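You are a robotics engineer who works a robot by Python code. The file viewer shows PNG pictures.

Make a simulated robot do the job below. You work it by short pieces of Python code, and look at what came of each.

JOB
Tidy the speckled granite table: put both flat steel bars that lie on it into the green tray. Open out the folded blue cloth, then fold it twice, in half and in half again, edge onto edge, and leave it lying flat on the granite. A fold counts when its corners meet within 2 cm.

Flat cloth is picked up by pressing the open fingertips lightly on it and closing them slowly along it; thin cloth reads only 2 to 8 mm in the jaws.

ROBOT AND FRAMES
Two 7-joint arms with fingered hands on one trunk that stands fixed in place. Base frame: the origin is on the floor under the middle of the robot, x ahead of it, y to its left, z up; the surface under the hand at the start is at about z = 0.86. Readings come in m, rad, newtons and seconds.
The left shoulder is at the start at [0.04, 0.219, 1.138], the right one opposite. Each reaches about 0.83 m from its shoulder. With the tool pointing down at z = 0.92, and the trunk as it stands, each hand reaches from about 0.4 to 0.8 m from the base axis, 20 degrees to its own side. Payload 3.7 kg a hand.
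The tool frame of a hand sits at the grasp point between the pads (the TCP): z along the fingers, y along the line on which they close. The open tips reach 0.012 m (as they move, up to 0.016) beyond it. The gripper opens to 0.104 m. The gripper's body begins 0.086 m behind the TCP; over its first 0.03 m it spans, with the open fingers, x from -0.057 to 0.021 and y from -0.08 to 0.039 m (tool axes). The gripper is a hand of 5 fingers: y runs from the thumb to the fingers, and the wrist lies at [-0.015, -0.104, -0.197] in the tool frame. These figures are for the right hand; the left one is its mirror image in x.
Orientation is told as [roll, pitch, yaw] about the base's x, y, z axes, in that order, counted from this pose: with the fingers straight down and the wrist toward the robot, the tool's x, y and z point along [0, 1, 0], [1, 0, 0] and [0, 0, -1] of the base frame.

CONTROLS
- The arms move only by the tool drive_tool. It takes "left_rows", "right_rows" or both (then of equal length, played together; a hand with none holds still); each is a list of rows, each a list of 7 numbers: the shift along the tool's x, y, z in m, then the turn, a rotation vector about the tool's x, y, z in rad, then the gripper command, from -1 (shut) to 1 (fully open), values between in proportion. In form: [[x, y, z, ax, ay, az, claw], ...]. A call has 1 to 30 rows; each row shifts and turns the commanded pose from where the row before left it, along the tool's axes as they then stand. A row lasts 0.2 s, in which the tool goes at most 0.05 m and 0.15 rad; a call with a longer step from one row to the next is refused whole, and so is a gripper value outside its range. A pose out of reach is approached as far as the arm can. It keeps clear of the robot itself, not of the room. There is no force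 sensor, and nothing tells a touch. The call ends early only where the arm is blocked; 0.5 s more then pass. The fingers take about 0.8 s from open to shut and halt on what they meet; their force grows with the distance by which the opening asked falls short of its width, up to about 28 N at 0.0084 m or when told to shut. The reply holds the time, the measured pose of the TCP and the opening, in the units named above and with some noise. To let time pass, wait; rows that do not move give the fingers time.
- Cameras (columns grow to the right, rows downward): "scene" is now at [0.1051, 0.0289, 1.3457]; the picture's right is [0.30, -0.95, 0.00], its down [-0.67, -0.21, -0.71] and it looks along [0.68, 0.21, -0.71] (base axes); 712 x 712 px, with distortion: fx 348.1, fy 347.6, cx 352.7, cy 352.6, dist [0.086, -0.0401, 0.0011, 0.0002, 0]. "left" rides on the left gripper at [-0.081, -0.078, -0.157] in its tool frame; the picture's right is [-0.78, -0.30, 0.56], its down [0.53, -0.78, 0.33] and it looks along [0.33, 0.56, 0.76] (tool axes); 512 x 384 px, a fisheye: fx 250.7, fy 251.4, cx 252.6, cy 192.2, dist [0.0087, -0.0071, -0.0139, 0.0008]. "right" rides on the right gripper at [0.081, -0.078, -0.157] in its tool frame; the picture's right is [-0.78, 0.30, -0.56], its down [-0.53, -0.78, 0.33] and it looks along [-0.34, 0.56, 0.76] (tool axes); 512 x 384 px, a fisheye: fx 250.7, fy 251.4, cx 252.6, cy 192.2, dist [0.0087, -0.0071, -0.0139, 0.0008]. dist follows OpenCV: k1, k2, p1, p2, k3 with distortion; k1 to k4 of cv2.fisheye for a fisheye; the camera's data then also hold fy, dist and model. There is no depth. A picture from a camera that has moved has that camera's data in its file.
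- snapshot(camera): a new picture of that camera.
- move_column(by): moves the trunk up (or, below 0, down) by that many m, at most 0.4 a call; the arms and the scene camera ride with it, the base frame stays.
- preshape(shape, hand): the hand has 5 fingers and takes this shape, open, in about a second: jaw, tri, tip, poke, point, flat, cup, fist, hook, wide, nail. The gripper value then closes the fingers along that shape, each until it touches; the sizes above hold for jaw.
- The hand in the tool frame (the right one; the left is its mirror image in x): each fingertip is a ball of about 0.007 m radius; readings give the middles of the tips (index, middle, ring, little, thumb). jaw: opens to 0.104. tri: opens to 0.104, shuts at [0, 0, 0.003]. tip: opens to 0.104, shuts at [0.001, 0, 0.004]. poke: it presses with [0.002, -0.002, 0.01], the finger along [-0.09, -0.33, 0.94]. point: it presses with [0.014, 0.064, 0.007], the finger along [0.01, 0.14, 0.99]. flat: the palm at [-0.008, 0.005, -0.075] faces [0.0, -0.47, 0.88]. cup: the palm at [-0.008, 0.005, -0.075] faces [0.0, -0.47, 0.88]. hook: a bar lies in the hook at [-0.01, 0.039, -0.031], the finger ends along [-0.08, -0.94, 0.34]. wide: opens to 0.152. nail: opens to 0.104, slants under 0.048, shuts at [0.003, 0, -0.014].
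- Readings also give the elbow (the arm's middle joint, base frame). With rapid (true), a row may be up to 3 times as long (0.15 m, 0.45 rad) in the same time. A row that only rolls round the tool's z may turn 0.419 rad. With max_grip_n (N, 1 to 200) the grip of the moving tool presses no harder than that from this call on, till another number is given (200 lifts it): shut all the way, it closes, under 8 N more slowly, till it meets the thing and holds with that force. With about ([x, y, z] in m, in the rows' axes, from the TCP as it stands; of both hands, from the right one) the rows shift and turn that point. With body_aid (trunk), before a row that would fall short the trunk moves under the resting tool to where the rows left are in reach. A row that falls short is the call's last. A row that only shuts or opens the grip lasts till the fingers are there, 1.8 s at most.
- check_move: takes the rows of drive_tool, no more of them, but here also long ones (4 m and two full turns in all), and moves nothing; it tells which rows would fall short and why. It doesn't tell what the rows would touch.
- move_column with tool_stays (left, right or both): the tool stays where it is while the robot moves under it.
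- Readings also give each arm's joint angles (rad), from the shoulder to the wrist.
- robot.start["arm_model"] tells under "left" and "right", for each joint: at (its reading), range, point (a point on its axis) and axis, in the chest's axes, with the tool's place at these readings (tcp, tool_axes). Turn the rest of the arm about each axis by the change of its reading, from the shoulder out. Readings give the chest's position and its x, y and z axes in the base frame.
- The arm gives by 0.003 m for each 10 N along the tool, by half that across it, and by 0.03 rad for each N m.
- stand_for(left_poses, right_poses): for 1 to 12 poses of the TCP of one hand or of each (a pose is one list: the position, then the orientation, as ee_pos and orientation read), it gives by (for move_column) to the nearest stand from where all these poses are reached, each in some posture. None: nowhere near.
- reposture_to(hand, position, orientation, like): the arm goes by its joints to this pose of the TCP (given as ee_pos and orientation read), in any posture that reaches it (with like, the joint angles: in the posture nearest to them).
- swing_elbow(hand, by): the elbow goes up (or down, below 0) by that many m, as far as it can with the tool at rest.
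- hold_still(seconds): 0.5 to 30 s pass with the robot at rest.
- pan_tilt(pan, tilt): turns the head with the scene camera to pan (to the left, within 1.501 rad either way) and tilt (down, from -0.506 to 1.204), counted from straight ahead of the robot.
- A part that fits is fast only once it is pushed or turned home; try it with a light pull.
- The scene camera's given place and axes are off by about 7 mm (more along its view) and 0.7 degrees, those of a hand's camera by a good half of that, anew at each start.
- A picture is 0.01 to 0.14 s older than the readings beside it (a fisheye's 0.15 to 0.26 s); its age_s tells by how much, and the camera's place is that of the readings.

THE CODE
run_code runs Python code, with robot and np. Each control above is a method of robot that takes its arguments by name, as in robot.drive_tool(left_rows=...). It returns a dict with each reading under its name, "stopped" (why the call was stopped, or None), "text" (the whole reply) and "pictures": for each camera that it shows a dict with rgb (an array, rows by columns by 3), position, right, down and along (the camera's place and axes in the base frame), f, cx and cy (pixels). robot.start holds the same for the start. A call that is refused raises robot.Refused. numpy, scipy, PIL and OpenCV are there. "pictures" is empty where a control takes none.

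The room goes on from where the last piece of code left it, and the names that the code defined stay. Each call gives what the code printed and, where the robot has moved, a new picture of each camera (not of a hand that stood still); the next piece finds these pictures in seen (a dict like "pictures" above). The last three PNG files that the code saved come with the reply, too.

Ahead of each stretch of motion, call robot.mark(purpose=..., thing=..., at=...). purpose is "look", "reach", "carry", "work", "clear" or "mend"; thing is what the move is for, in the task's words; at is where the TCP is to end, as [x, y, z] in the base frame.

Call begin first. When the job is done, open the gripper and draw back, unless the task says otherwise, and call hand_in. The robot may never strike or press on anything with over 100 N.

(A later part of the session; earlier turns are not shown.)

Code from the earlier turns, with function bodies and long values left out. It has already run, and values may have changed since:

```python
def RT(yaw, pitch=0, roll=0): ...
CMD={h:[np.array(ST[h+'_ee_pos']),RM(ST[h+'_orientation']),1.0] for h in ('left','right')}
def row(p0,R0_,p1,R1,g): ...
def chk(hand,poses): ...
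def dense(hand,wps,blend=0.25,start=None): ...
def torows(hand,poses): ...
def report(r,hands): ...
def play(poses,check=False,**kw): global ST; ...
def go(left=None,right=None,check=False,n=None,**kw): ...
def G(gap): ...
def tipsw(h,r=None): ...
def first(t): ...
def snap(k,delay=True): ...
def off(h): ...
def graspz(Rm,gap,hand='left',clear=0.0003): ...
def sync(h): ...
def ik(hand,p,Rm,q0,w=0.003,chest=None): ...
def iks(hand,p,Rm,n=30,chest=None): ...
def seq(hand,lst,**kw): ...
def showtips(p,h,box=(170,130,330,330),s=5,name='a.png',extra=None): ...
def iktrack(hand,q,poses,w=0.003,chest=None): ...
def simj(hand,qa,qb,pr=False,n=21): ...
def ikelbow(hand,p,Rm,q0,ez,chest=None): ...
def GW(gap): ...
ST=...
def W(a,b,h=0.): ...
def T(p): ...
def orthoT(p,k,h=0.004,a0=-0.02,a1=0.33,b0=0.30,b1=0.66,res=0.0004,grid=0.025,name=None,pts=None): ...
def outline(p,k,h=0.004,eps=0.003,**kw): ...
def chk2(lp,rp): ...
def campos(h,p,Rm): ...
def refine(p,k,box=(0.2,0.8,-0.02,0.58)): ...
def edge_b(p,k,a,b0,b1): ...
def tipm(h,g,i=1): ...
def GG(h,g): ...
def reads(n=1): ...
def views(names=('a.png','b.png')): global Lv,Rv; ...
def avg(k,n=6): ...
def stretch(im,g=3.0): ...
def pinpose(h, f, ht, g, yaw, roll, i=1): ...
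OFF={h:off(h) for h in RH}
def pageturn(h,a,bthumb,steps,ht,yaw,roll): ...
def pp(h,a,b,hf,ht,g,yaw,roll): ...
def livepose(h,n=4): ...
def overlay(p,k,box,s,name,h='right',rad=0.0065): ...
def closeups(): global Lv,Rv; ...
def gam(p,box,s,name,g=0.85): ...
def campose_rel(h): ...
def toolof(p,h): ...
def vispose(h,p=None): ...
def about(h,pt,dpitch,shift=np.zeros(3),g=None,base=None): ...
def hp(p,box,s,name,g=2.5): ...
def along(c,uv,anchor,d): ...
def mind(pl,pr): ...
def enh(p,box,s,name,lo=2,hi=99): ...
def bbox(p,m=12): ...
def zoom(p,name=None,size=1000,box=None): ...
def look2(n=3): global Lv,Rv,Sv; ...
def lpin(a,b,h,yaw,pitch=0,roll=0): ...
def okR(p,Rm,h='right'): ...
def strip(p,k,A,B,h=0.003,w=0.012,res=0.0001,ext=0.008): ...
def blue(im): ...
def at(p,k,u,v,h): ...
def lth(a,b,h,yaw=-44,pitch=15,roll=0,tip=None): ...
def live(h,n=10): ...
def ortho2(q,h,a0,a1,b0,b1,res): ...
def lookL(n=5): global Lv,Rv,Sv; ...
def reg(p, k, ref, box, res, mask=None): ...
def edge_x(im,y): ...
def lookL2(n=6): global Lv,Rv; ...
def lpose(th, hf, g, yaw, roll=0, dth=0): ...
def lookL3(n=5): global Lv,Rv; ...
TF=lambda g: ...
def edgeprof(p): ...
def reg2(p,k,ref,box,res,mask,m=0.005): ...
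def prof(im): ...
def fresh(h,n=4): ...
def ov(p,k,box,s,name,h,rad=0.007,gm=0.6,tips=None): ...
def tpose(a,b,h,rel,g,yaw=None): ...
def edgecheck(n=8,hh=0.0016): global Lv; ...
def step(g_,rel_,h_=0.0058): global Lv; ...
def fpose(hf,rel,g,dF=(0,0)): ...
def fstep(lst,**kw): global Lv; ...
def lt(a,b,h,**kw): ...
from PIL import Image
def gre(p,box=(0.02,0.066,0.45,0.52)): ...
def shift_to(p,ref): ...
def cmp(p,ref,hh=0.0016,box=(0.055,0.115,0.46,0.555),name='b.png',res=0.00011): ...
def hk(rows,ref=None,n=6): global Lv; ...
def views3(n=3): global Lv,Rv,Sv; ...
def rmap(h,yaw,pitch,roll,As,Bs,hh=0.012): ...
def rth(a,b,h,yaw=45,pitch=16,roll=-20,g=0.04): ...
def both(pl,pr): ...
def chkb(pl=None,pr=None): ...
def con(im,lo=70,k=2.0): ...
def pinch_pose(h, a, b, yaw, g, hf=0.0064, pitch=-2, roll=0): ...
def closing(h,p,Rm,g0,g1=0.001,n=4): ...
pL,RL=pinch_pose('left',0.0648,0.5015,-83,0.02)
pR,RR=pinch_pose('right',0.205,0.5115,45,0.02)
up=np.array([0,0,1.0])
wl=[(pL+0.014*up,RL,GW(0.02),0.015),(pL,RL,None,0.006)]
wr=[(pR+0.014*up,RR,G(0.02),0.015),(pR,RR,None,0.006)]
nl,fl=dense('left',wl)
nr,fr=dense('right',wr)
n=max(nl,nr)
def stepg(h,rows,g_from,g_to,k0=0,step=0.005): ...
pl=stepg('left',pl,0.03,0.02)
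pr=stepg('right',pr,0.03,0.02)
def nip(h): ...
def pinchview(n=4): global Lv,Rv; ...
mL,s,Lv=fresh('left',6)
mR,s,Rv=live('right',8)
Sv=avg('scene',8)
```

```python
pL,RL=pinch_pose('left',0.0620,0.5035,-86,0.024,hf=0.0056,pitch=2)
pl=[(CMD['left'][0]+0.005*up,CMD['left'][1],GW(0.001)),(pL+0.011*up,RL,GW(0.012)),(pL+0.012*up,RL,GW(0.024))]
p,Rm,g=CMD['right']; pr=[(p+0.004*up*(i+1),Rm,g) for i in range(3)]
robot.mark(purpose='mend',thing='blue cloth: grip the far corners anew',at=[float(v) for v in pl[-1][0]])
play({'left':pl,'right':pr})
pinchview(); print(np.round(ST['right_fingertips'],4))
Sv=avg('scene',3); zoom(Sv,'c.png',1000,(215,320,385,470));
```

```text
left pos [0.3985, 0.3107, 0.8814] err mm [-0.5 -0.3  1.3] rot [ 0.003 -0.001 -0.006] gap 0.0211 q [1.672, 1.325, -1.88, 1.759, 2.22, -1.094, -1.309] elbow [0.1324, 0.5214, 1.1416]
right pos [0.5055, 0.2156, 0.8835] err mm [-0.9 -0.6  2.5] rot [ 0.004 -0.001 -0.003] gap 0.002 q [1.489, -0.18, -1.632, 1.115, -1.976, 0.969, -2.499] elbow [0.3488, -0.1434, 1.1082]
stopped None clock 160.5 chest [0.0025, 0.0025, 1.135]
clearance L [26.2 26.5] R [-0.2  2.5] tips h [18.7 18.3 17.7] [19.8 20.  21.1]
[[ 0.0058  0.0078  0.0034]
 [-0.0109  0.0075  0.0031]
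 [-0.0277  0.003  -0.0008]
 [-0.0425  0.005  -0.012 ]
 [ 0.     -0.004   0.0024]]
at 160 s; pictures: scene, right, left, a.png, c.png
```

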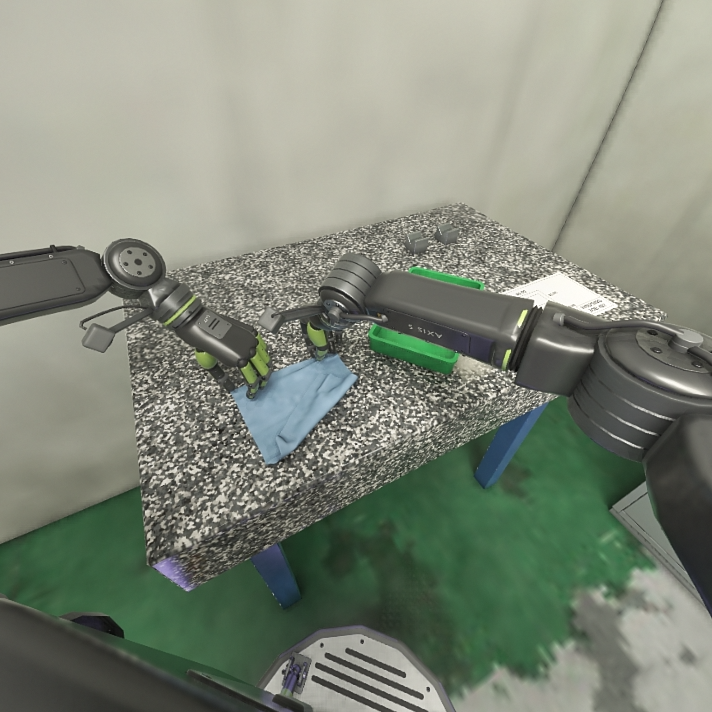

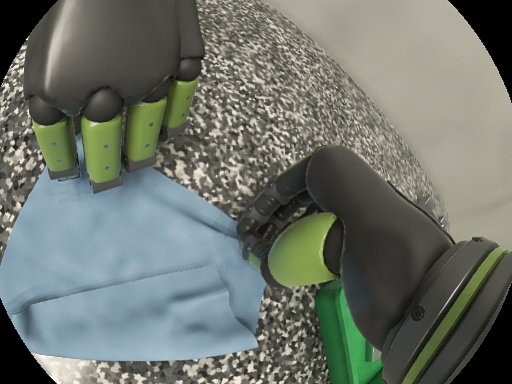

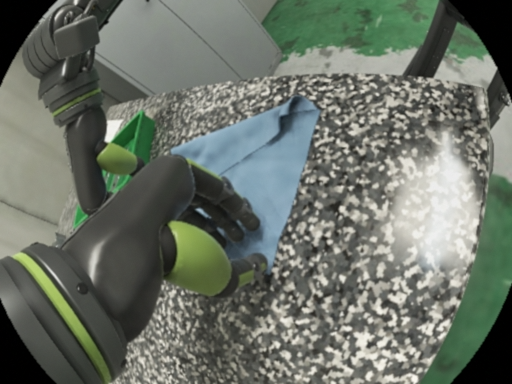

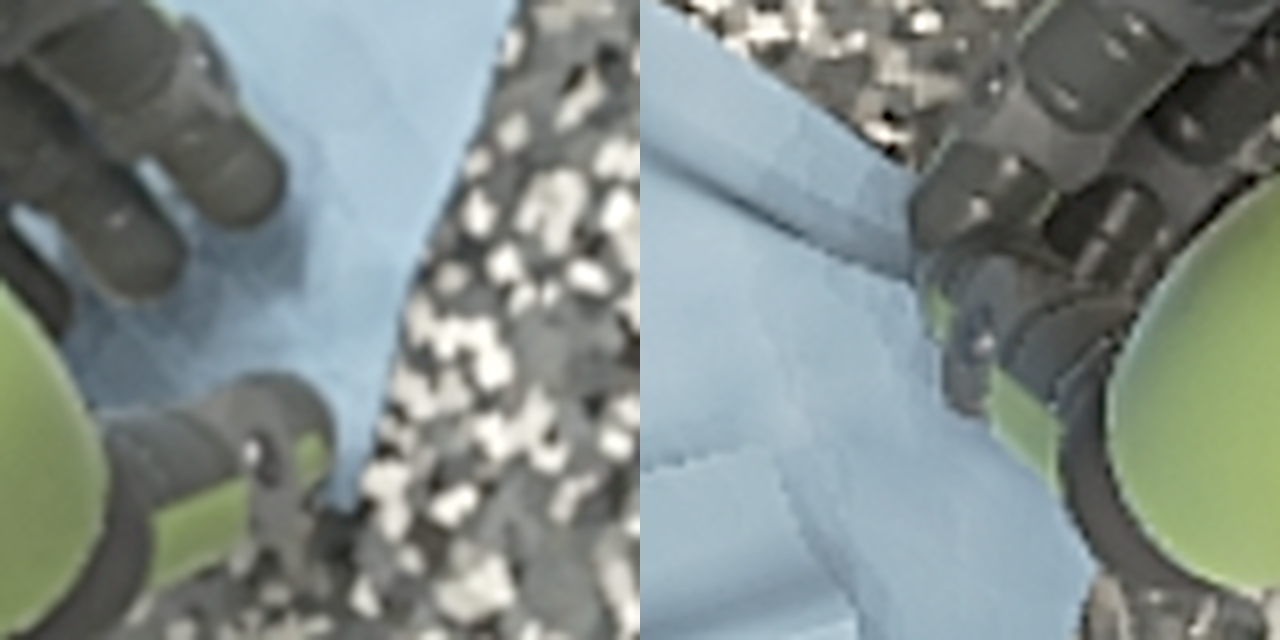

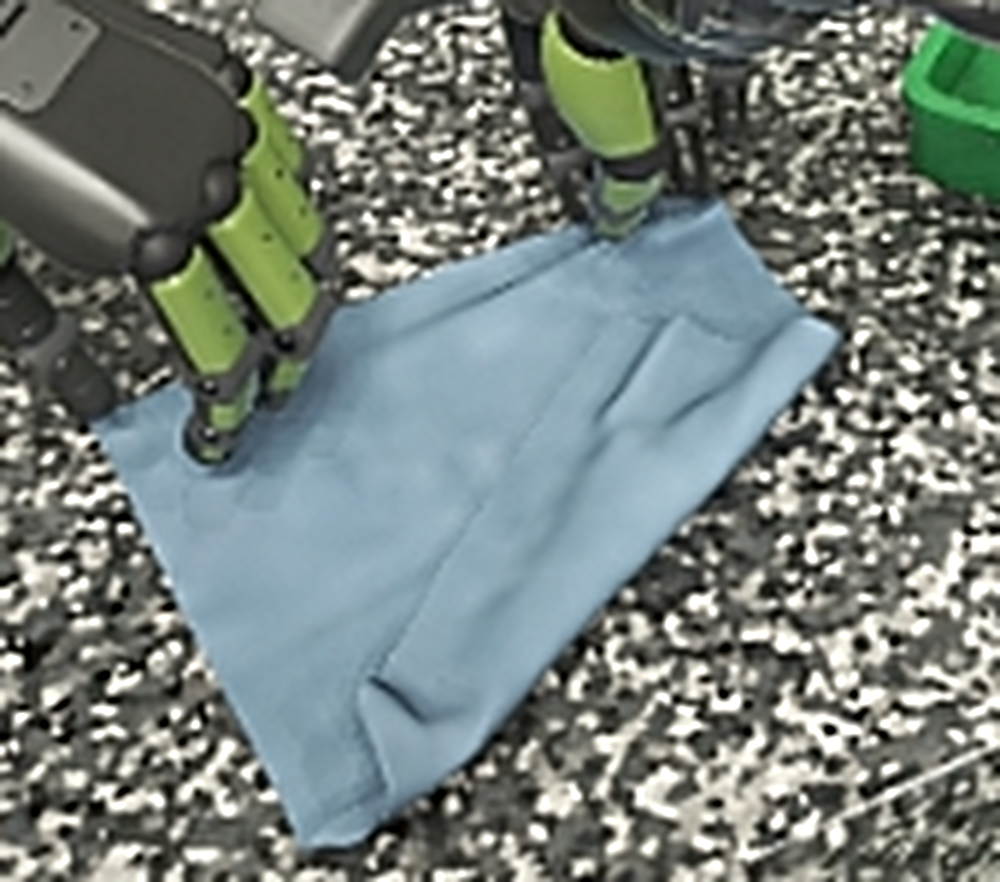

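```python
pL,RL=pinch_pose('left',0.0620,0.5035,-86,0.024,hf=0.0054,pitch=2)
pR,RR=pinch_pose('right',0.211,0.5115,45,0.022,hf=0.0058,pitch=2.5)
pl=[(pL+0.012*up,RL,GW(0.024)),(pL+0.011*up,RL,GW(0.024)),(pL+0.007*up,RL,GW(0.024)),(pL+0.003*up,RL,GW(0.024)),(pL,RL,GW(0.024))]
pr=[(pR+0.014*up,RR,G(0.012)),(pR+0.013*up,RR,G(0.022)),(pR+0.009*up,RR,G(0.022)),(pR+0.004*up,RR,G(0.022)),(pR,RR,G(0.022))]
if chkb(pl,pr):
    robot.mark(purpose='mend',thing='blue cloth: grip the far corners anew',at=[float(v) for v in pL])
    play({'left':pl,'right':pr},max_grip_n=14)
    mL,s,Lv=fresh('left',4); mR,s,Rv=live('right',4); print(np.round(mL[[0,1,4]],1),np.round(mR[[0,1,4]],1))
    orthoT(Rv,'right',0.002,0.15,0.27,0.46,0.56,0.00016,grid=0.01,name='a.png',pts=mR[[0,1,4]]/1000)
    orthoT(Lv,'left',0.002,0.02,0.12,0.46,0.55,0.00014,grid=0.01,name='b.png',pts=mL[[0,1,4]]/1000)
```

```text
left pos [0.398, 0.3114, 0.8724] err mm [-1.   0.4  4.5] rot [ 0.006 -0.007 -0.003] gap 0.0246 q [1.648, 1.316, -1.881, 1.749, 2.217, -1.073, -1.325] elbow [0.1417, 0.5206, 1.1371]
right pos [0.5116, 0.2135, 0.8735] err mm [0.9 1.5 6.5] rot [ 0.005  0.    -0.   ] gap 0.0227 q [1.461, -0.136, -1.66, 1.176, -2.073, 0.887, -2.428] elbow [0.3508, -0.1592, 1.1002]
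stopped None clock 162.4 chest [0.0013, 0.0013, 1.1355]
[[ 72.6 485.9   9.8]
 [ 83.7 498.6   9.5]
 [ 45.8 516.2  10.1]] [[204.6 529.2  10.3]
 [220.5 530.1  10.7]
 [211.1 492.5   9.8]]
at 162 s; pictures: scene, right, left, a.png, b.png
```

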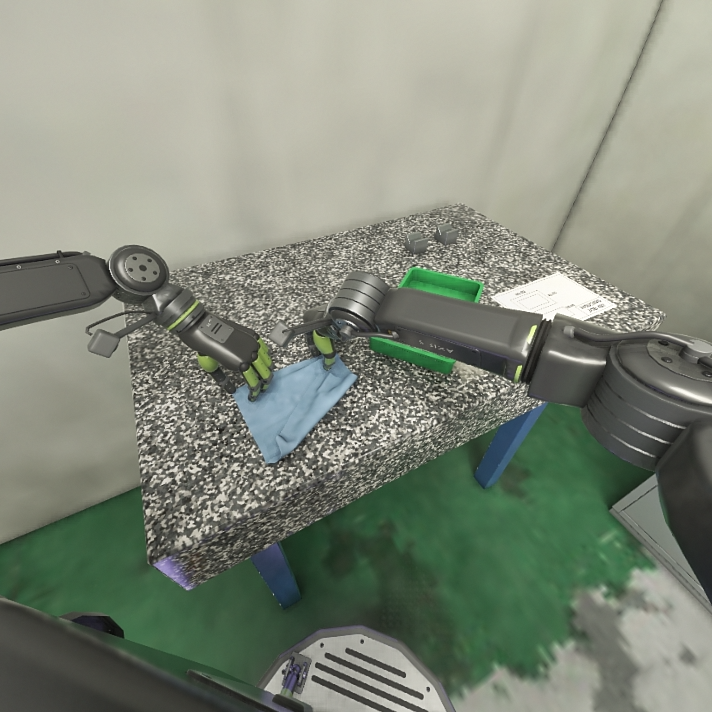

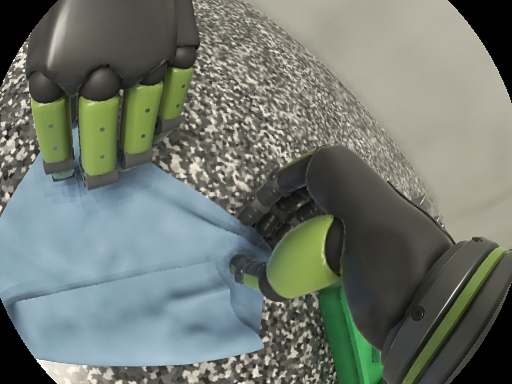

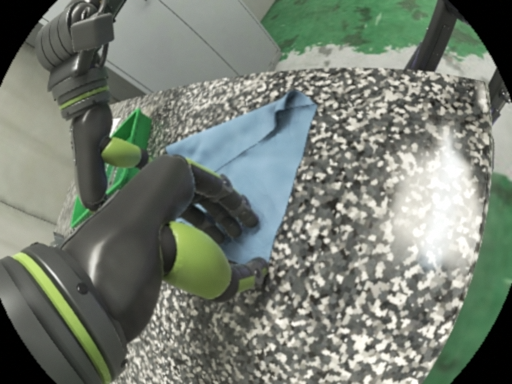

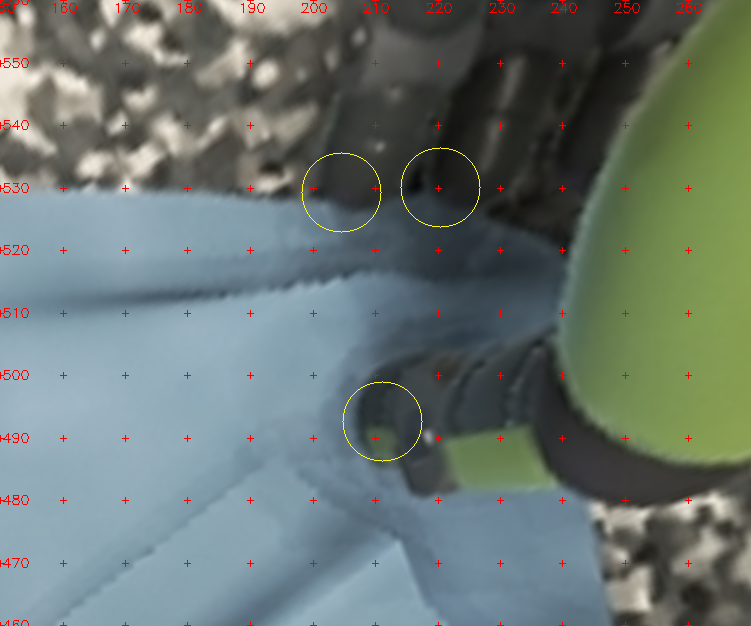

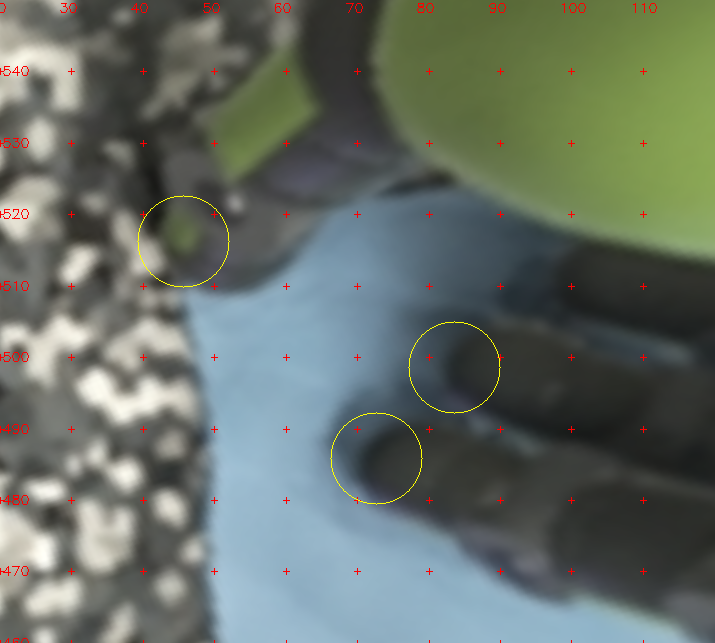

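```python
pL,RL=pinch_pose('left',0.0620,0.5035,-86,0.024,hf=0.0046,pitch=-1.8)
pR,RR=pinch_pose('right',0.211,0.5108,45,0.022,hf=0.0044,pitch=-1.5)
print(pL,pR)
pl=[(pL,RL,GW(0.024)),(pL,RL,GW(0.0195)),(pL,RL,GW(0.015)),(pL,RL,GW(0.0105))]
pr=[(pR,RR,G(0.022)),(pR,RR,G(0.018)),(pR,RR,G(0.014)),(pR,RR,G(0.010))]
play({'left':pl,'right':pr})
pinchview()
Sv=avg('scene',3); zoom(Sv,'c.png',1000,(215,320,385,470));
```

```text
[0.399  0.311  0.8684] [0.5102 0.2115 0.8668]
left pos [0.3999, 0.3113, 0.8717] err mm [0.9 0.3 3.3] rot [ 0.004  0.    -0.005] gap 0.0096 q [1.669, 1.302, -1.888, 1.777, 2.138, -1.08, -1.244] elbow [0.1481, 0.5222, 1.1411]
right pos [0.5109, 0.2137, 0.8711] err mm [0.7 2.2 4.3] rot [ 0.009 -0.002 -0.001] gap 0.0082 q [1.468, -0.169, -1.651, 1.112, -1.993, 0.93, -2.499] elbow [0.3489, -0.1446, 1.1022]
stopped None clock 164.5 chest [0.0014, 0.0021, 1.1347]
clearance L [ 7.3 11.6] R [2.4 6.1] tips h [ 9.1 10.  10.9] [ 9.8 10.5 12.5]
at 165 s; pictures: scene, right, left, a.png, c.png
```

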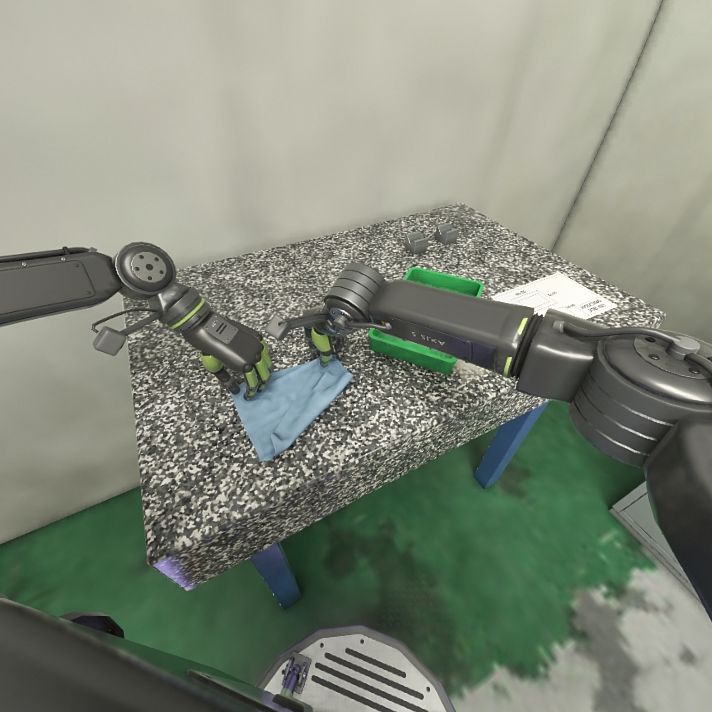

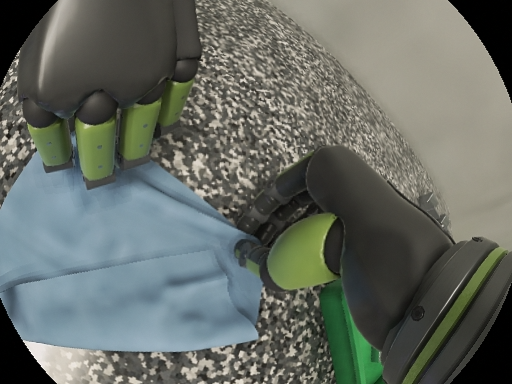

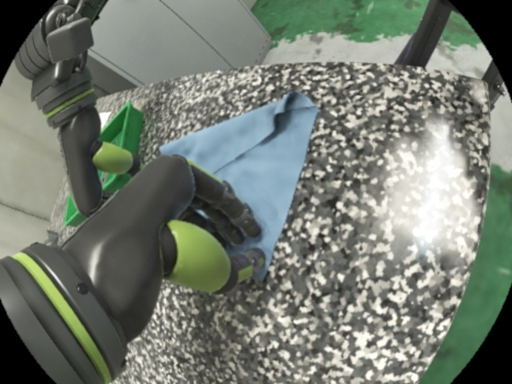

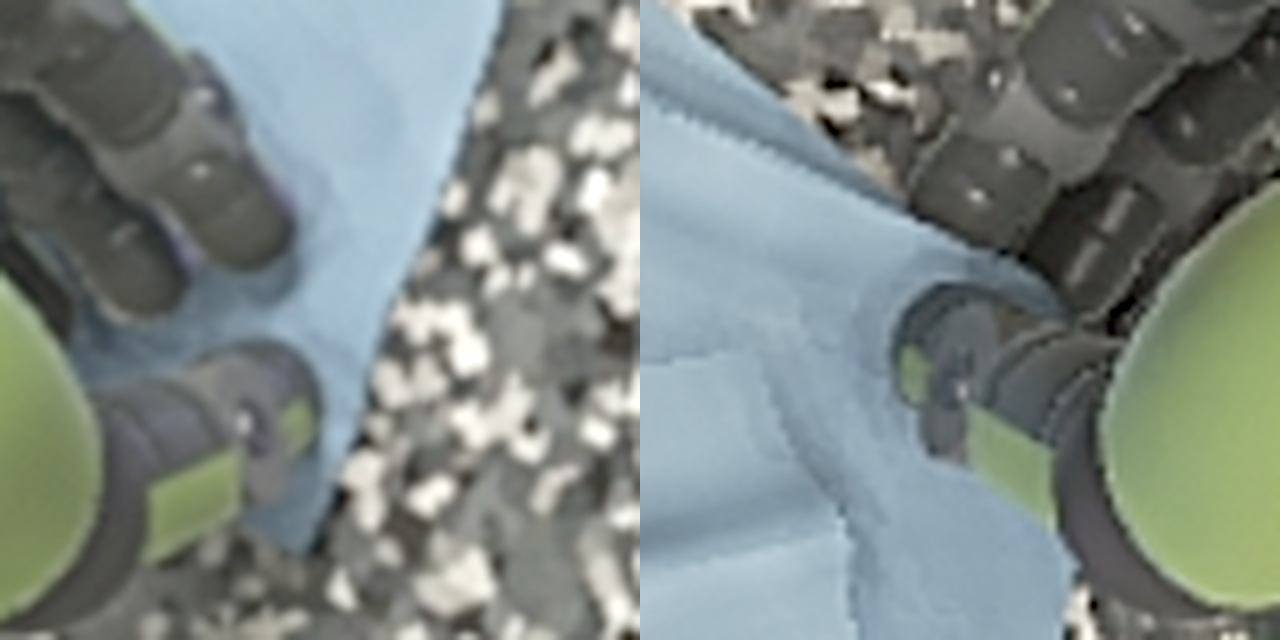

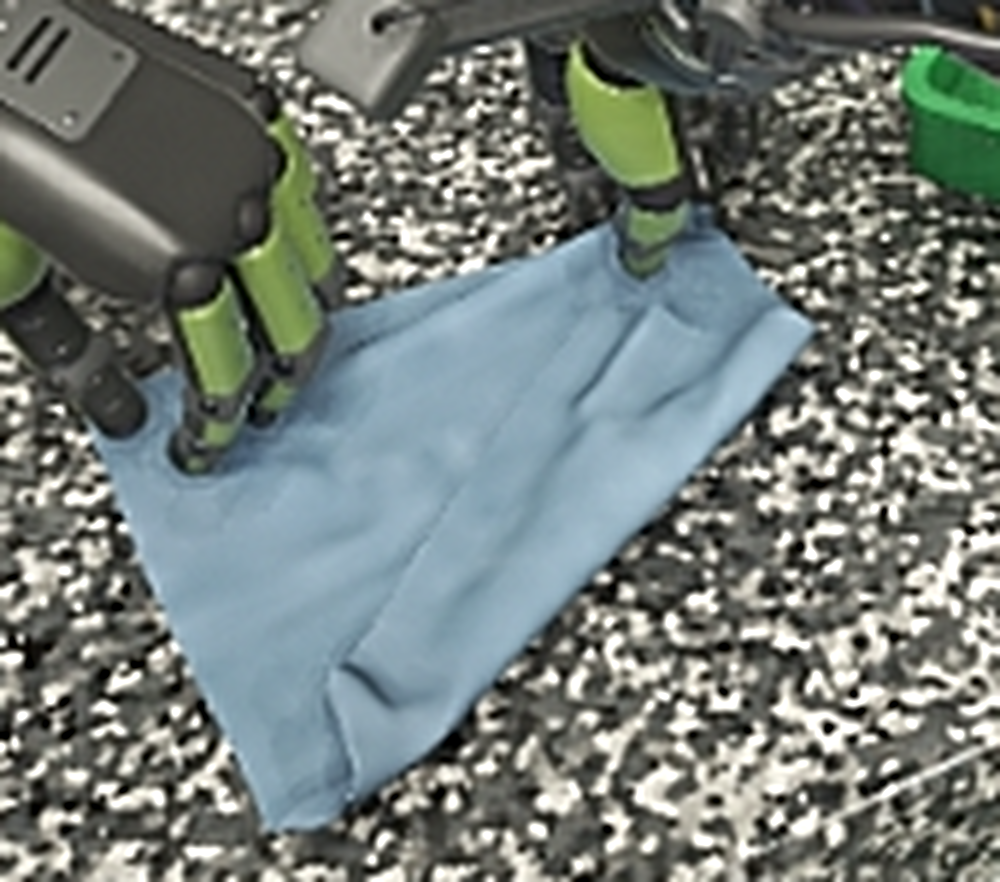

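```python
def okpath(h,poses):
    t=chk(h,poses)['text']; return t.startswith('every'),t[:150]
for yaw in (-115,-125,-135):
    for a,b in ((0.065,0.505),(0.06,0.47),(0.06,0.56)):
        print(yaw,a,b,[okpath('left',[(W(0.062,0.503,0.03),RT(-90,0,0)),(W(a,b,hh),RT(yaw,pt,0))])[0] for hh,pt in ((0.01,-2),(0.12,0),(0.21,0),(0.03,15),(0.03,-20))])
Lv=avg('left',4); Rv=avg('right',4); Sv=avg('scene',4)
orthoT(Rv,'right',0.002,0.03,0.27,0.42,0.56,0.00022,grid=0.02,name='a.png')
orthoT(Sv,'scene',0.002,0.0,0.30,0.32,0.58,0.0003,grid=0.02,name='b.png')
```

```text
-115 0.065 0.505 [True, True, True, True, True]
-115 0.06 0.47 [True, True, True, True, True]
-115 0.06 0.56 [True, True, True, True, True]
-125 0.065 0.505 [True, True, True, True, True]
-125 0.06 0.47 [True, True, True, True, True]
-125 0.06 0.56 [True, True, True, True, True]
-135 0.065 0.505 [True, True, True, True, True]
-135 0.06 0.47 [True, True, True, True, True]
-135 0.06 0.56 [True, True, True, True, True]
at 165 s; pictures: scene, a.png, b.png
```

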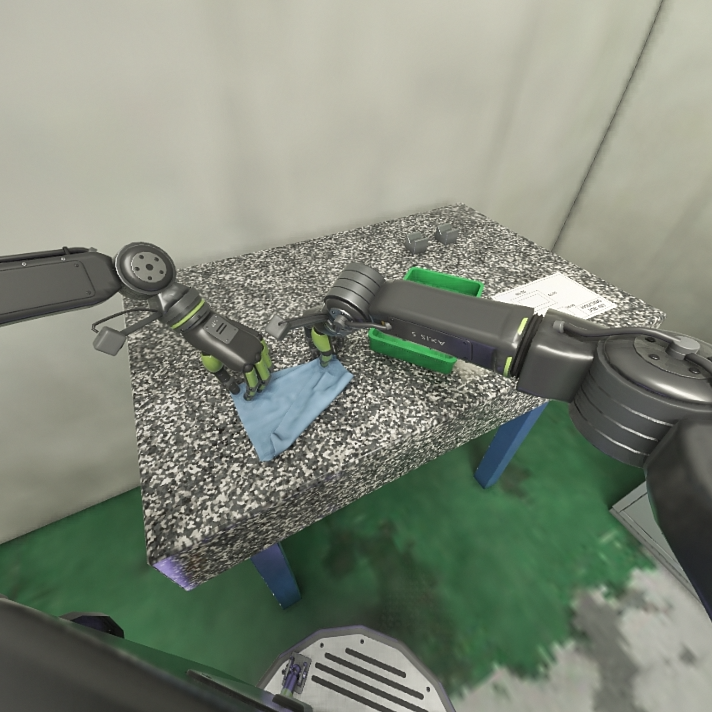

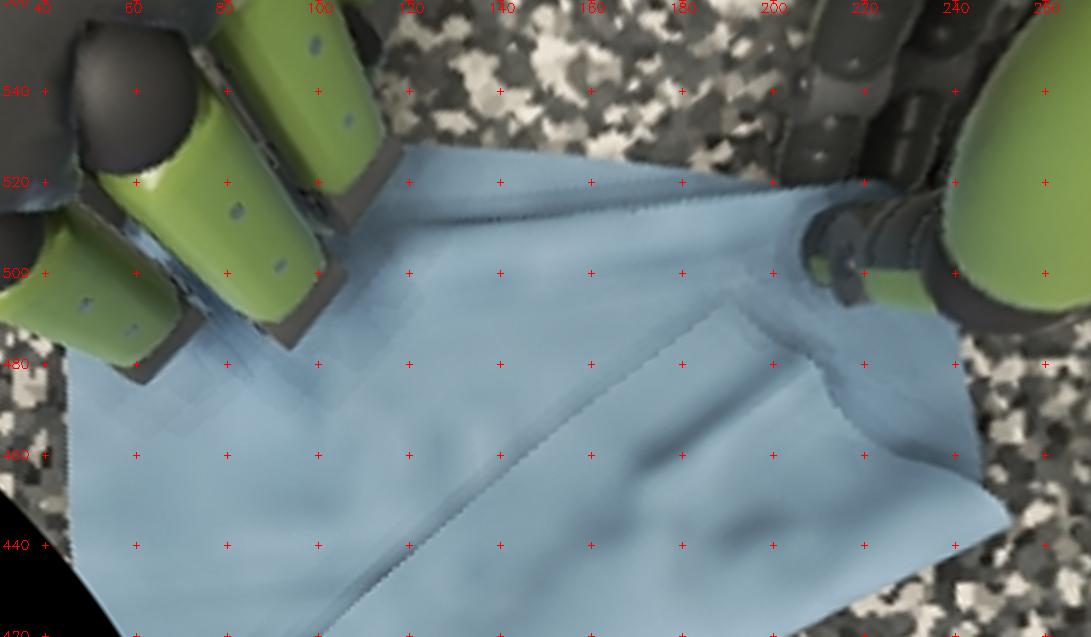

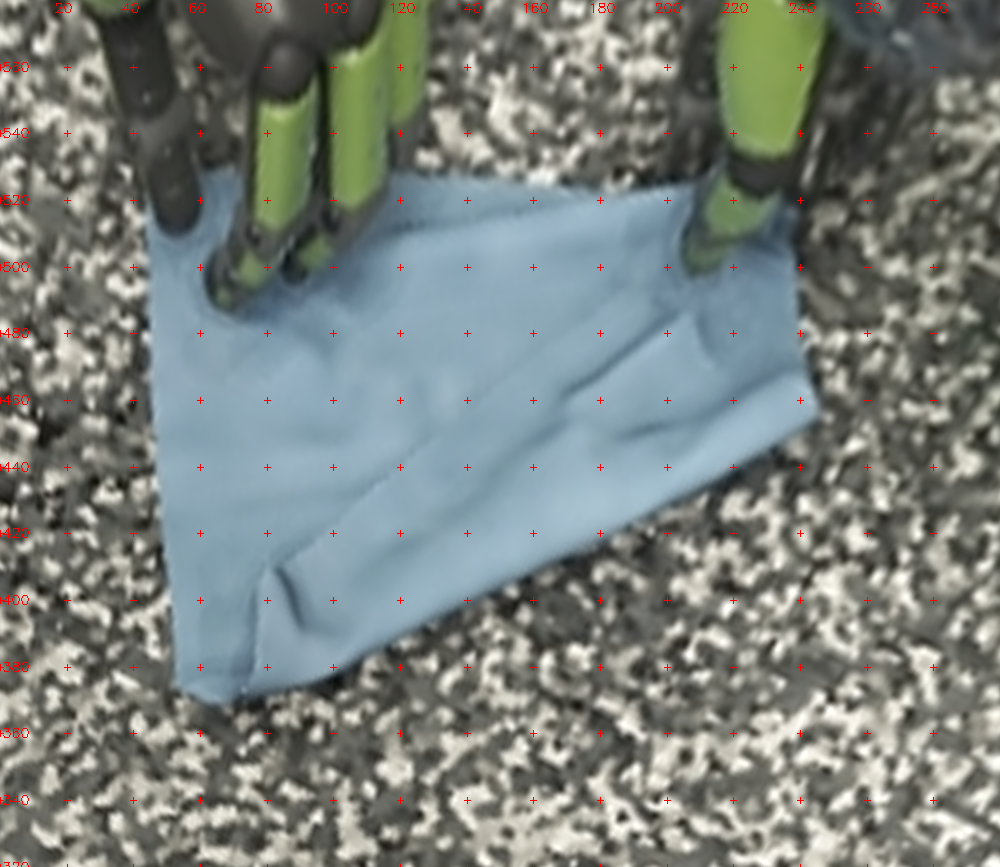

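```python
pL,RL=pinch_pose('left',0.061,0.4995,-133,0.03,hf=0.0046,pitch=-2.2)
p,Rm,g=CMD['left']
wl=[(p+0.012*up,None,None,0.01),(pL+0.016*up,RL,None,0.02),(pL,RL,None,0.006)]
nl,fl=dense('left',wl); pl=stepg('left',fl(nl),0.0105,0.03,k0=2,step=0.0065)
pl+=[(pL,RL,GW(g)) for g in (0.025,0.020,0.015,0.010)]
pr=[(pR,RR,G(0.0065)),(pR,RR,G(0.003))]; pl,pr=both(pl,pr); print(len(pl),mind(pl,pr))
if chkb(pl,pr):
    robot.mark(purpose='mend',thing='blue cloth: grip the far left corner across its edge',at=[float(v) for v in pL])
    play({'left':pl,'right':pr})
    pinchview()
    Sv=avg('scene',3); zoom(Sv,'c.png',1000,(215,320,385,470));
```

```text
16 0.08365839545173359
left pos [0.3953, 0.3101, 0.8716] err mm [-0.1  1.2  3. ] rot [ 0.002 -0.     0.002] gap 0.0093 q [1.583, 1.066, -1.803, 1.569, 2.159, -1.525, -1.899] elbow [0.2091, 0.4862, 1.1397]
right pos [0.5098, 0.2125, 0.8714] err mm [-0.4  1.   4.6] rot [ 0.007 -0.003 -0.   ] gap 0.0011 q [1.461, -0.171, -1.658, 1.108, -2.0, 0.925, -2.498] elbow [0.3458, -0.1459, 1.1073]
stopped None clock 169.9 chest [0.0016, 0.0021, 1.142]
clearance L [-2.2  1.3] R [2.9 6.3] tips h [6.7 7.4 9.4] [7.6 9.1 9.6]
at 170 s; pictures: scene, right, left, a.png, c.png
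```

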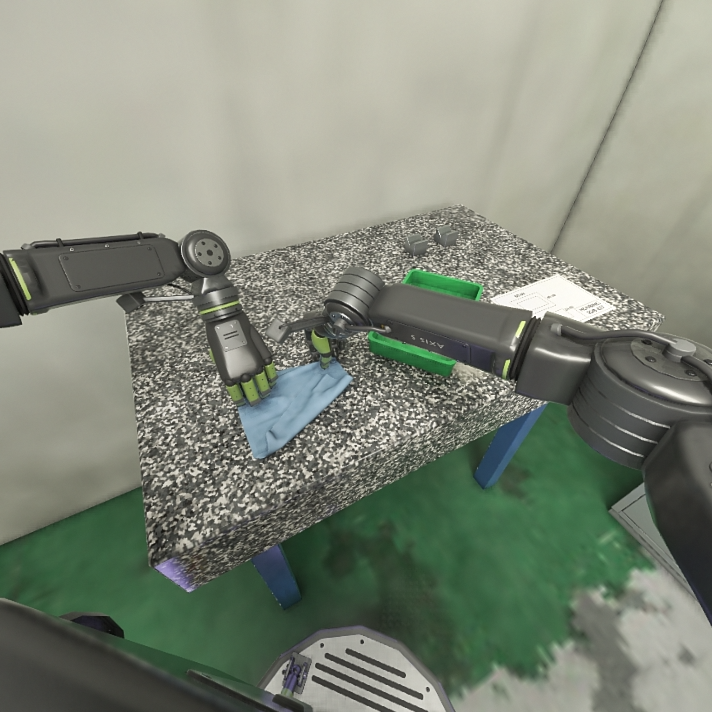

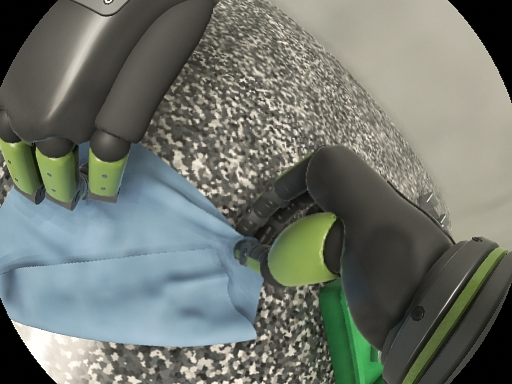

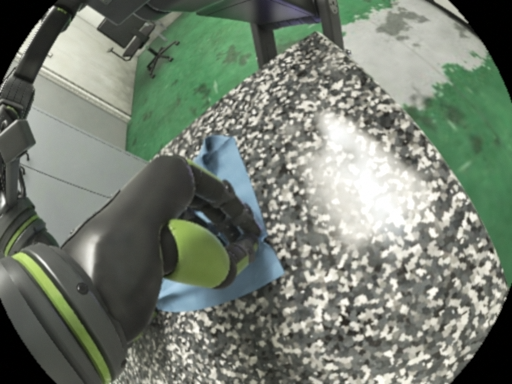

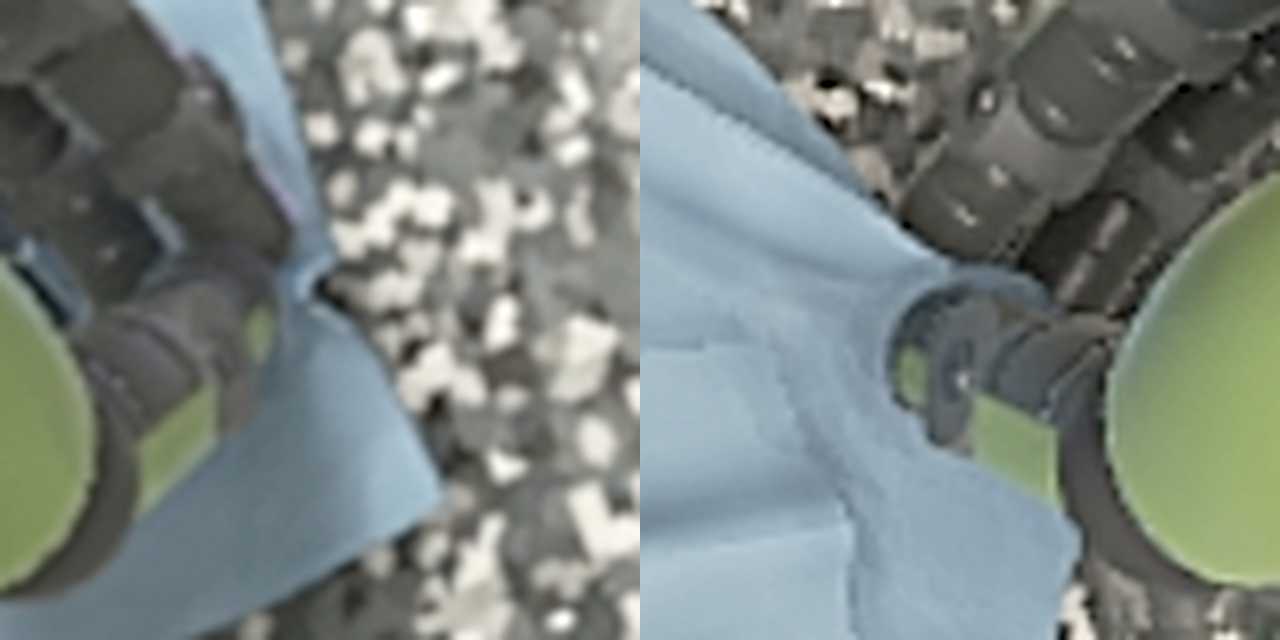

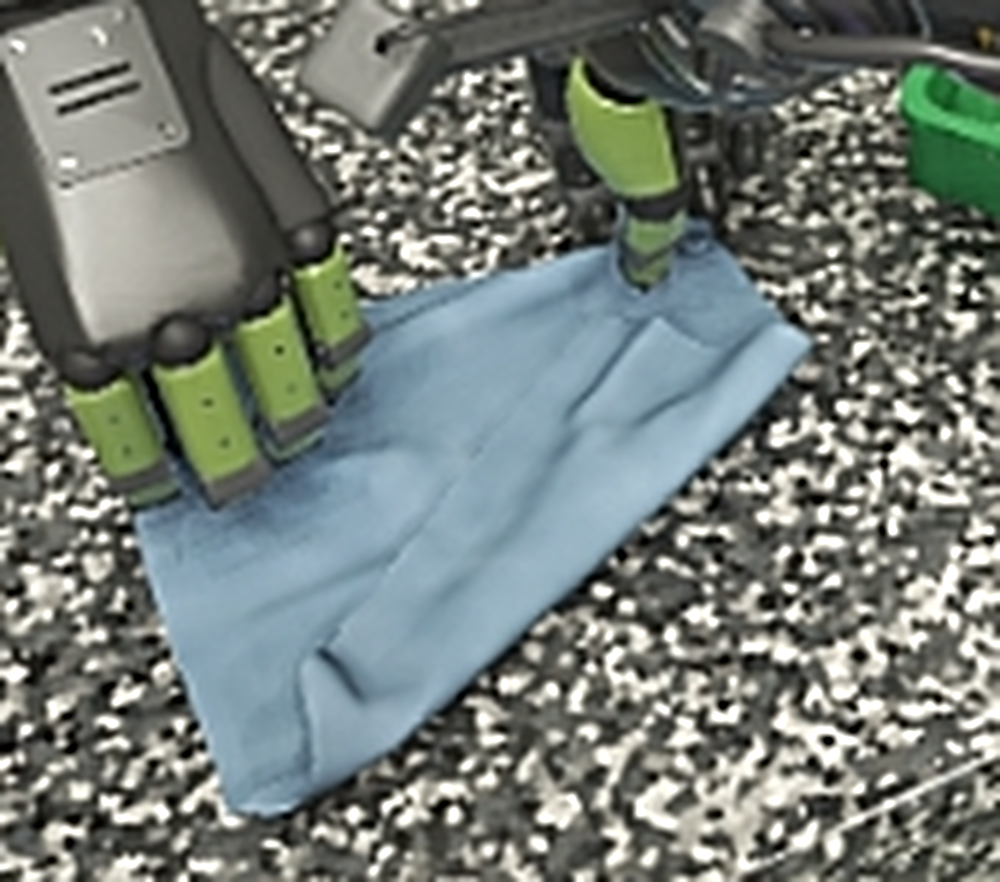

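```python
pl=[(pL,RL,GW(0.005)),(pL,RL,GW(0.0005)),(pL+0.002*up,RL,GW(0.0005))]+[(pL+z*up,RL,GW(0.0005)) for z in (0.007,0.015,0.024)]
pr=[(pR,RR,G(0.003))]*2+[(pR+z*up,RR,G(0.003)) for z in (0.002,0.007,0.015,0.024)]
robot.mark(purpose='work',thing='blue cloth: lift it by the far corners to open it out',at=[float(v) for v in pl[-1][0]])
play({'left':pl,'right':pr})
pinchview()
Sv=avg('scene',3); zoom(Sv,'c.png',1000,(215,320,385,470));
```

```text
left pos [0.3959, 0.311, 0.8926] err mm [ 0.5  2.1 -0. ] rot [ 0.005 -0.002  0.   ] gap 0.0 q [1.616, 1.08, -1.777, 1.585, 2.169, -1.573, -1.868] elbow [0.2058, 0.4928, 1.1431]
right pos [0.5108, 0.2118, 0.8919] err mm [0.6 0.3 1.1] rot [ 0.004  0.001 -0.   ] gap 0.0 q [1.499, -0.166, -1.634, 1.122, -1.965, 0.96, -2.508] elbow [0.3466, -0.1459, 1.1182]
stopped None clock 171.6 chest [0.0032, 0.0021, 1.141]
clearance L [-1.3  0.7] R [2.9 7.4] tips h [26.6 28.9 30.3] [29.  29.5 31.1]
at 174 s; pictures: scene, right, left, a.png, c.png
```

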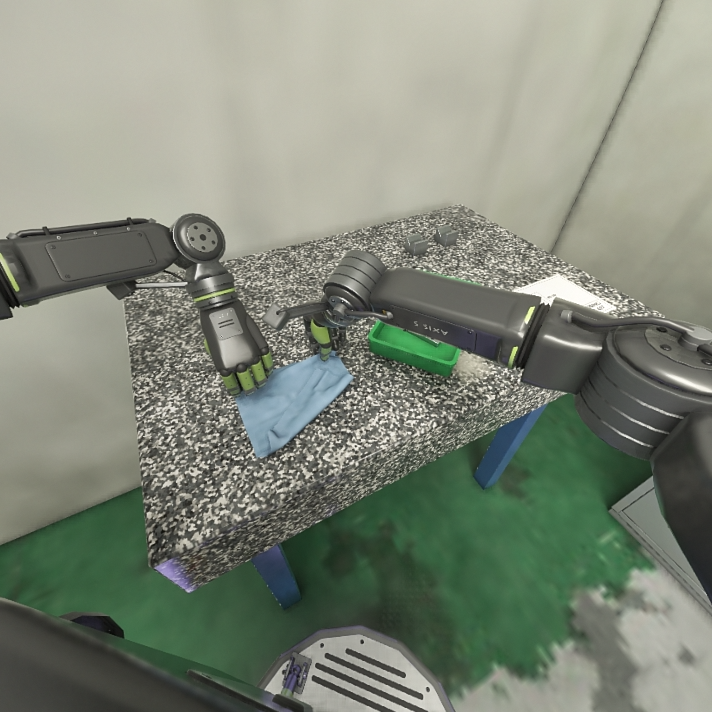

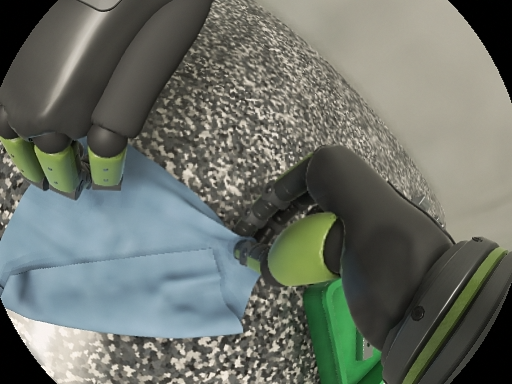

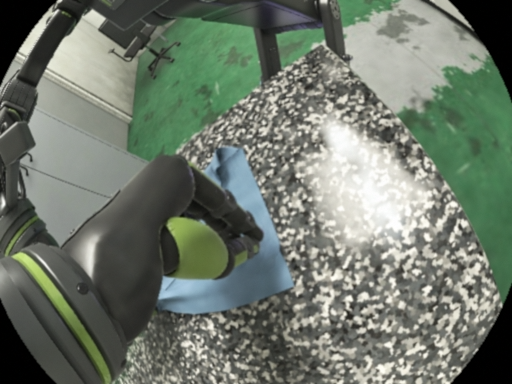

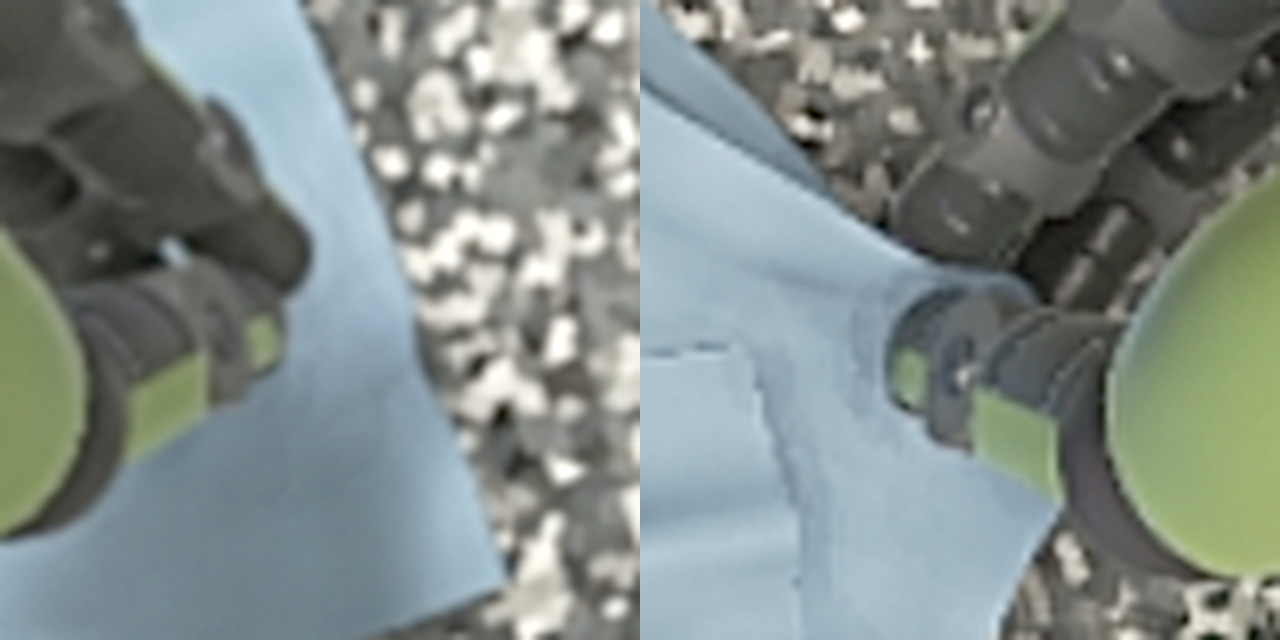

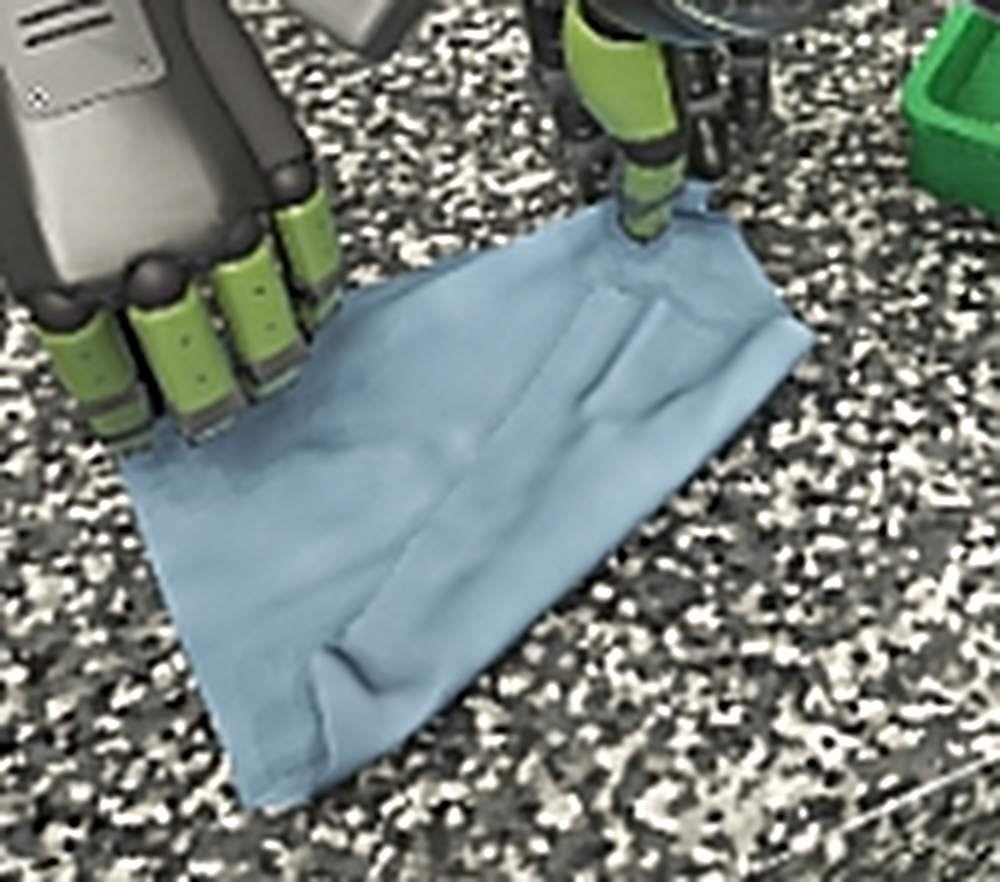

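```python
Lv=avg('left',5)
orthoT(Lv,'left',0.002,0.01,0.15,0.45,0.57,0.00014,grid=0.01,name='b.png')
print(robot.snapshot(camera='left')['clock'] if 'clock' in robot.snapshot(camera='left') else '')
```

```text
at 176 s; pictures: b.png
```

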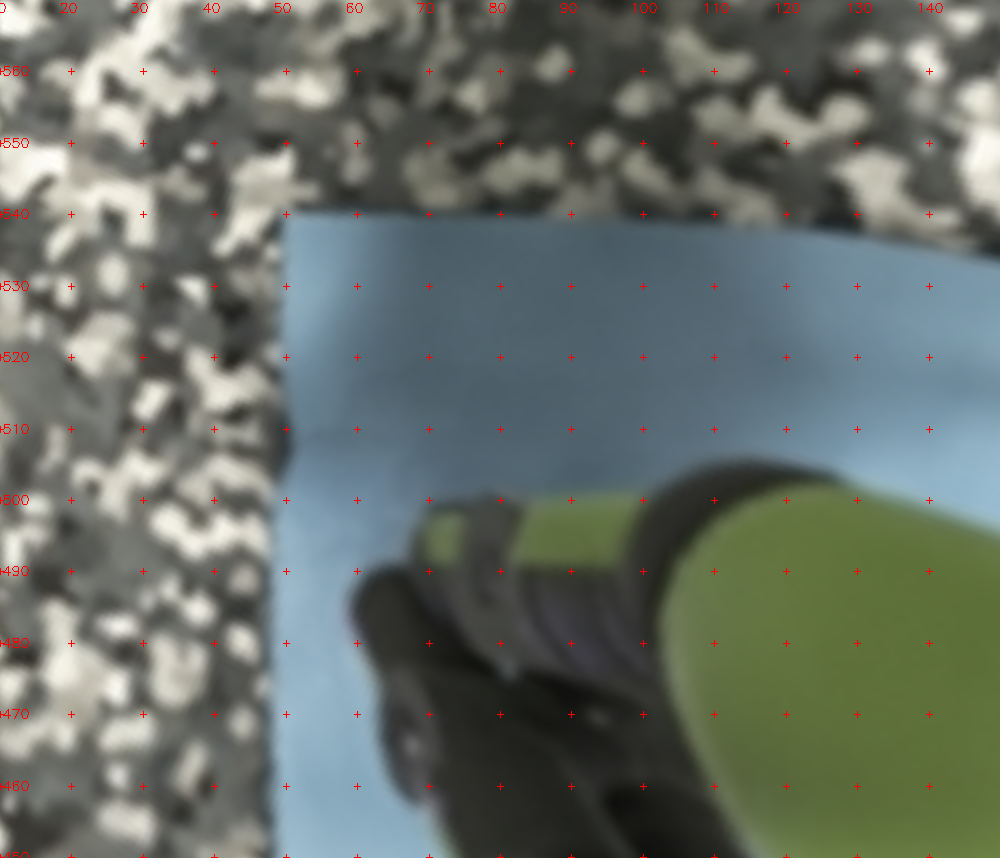

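```python
pL,RL=pinch_pose('left',0.0645,0.5165,-134,0.042,hf=0.0054,pitch=-1.3)
pl=[(pL+0.021*up,RL,GW(0.02)),(pL+0.018*up,RL,GW(0.042)),(pL+0.012*up,RL,GW(0.042)),(pL+0.005*up,RL,GW(0.042)),(pL,RL,GW(0.042))]
robot.mark(purpose='mend',thing='blue cloth: grip the far left corner by its edge',at=[float(v) for v in pL])
play({'left':pl})
mL,s,Lv=fresh('left',3); print(np.round(mL[[0,1,4]],1))
orthoT(Lv,'left',0.002,0.02,0.12,0.46,0.57,0.00016,grid=0.01,name='b.png',pts=mL[[0,1,4]]/1000)
play({'left':[(pL,RL,GW(g)) for g in (0.0375,0.033,0.0285,0.024)]})
mL,s,Lv=fresh('left',3); print(np.round(mL[[0,1,4]],1))
orthoT(Lv,'left',0.002,0.02,0.12,0.46,0.57,0.00016,grid=0.01,name='c.png',pts=mL[[0,1,4]]/1000)
pinchview(3)
```

```text
left pos [0.4101, 0.3196, 0.8735] err mm [0.2 1.2 4.3] rot [-0.003 -0.002 -0.003] gap 0.0417 q [1.557, 1.03, -1.77, 1.464, 2.168, -1.588, -1.967] elbow [0.2191, 0.4806, 1.1366]
stopped None clock 177.3 chest [0.0018, 0.0029, 1.1399]
[[ 59.4 488.5   7.2]
 [ 76.4 487.2   8. ]
 [ 64.2 544.3   9.7]]
left pos [0.4106, 0.3199, 0.8702] err mm [0.7 1.5 1. ] rot [-0.001 -0.002 -0.003] gap 0.02 q [1.553, 1.03, -1.77, 1.468, 2.164, -1.581, -1.967] elbow [0.2191, 0.4806, 1.1366]
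stopped None clock 179.4 chest [0.0035, 0.0021, 1.1408]
[[ 59.4 504.9   9.1]
 [ 75.9 501.8   8.4]
 [ 63.1 521.1  12.6]]
clearance L [ 3.6 10.1] R [2.3 5.7] tips h [ 9.1  8.4 12.6] [30.4 29.1 31.2]
at 180 s; pictures: scene, left, b.png, c.png, a.png
```

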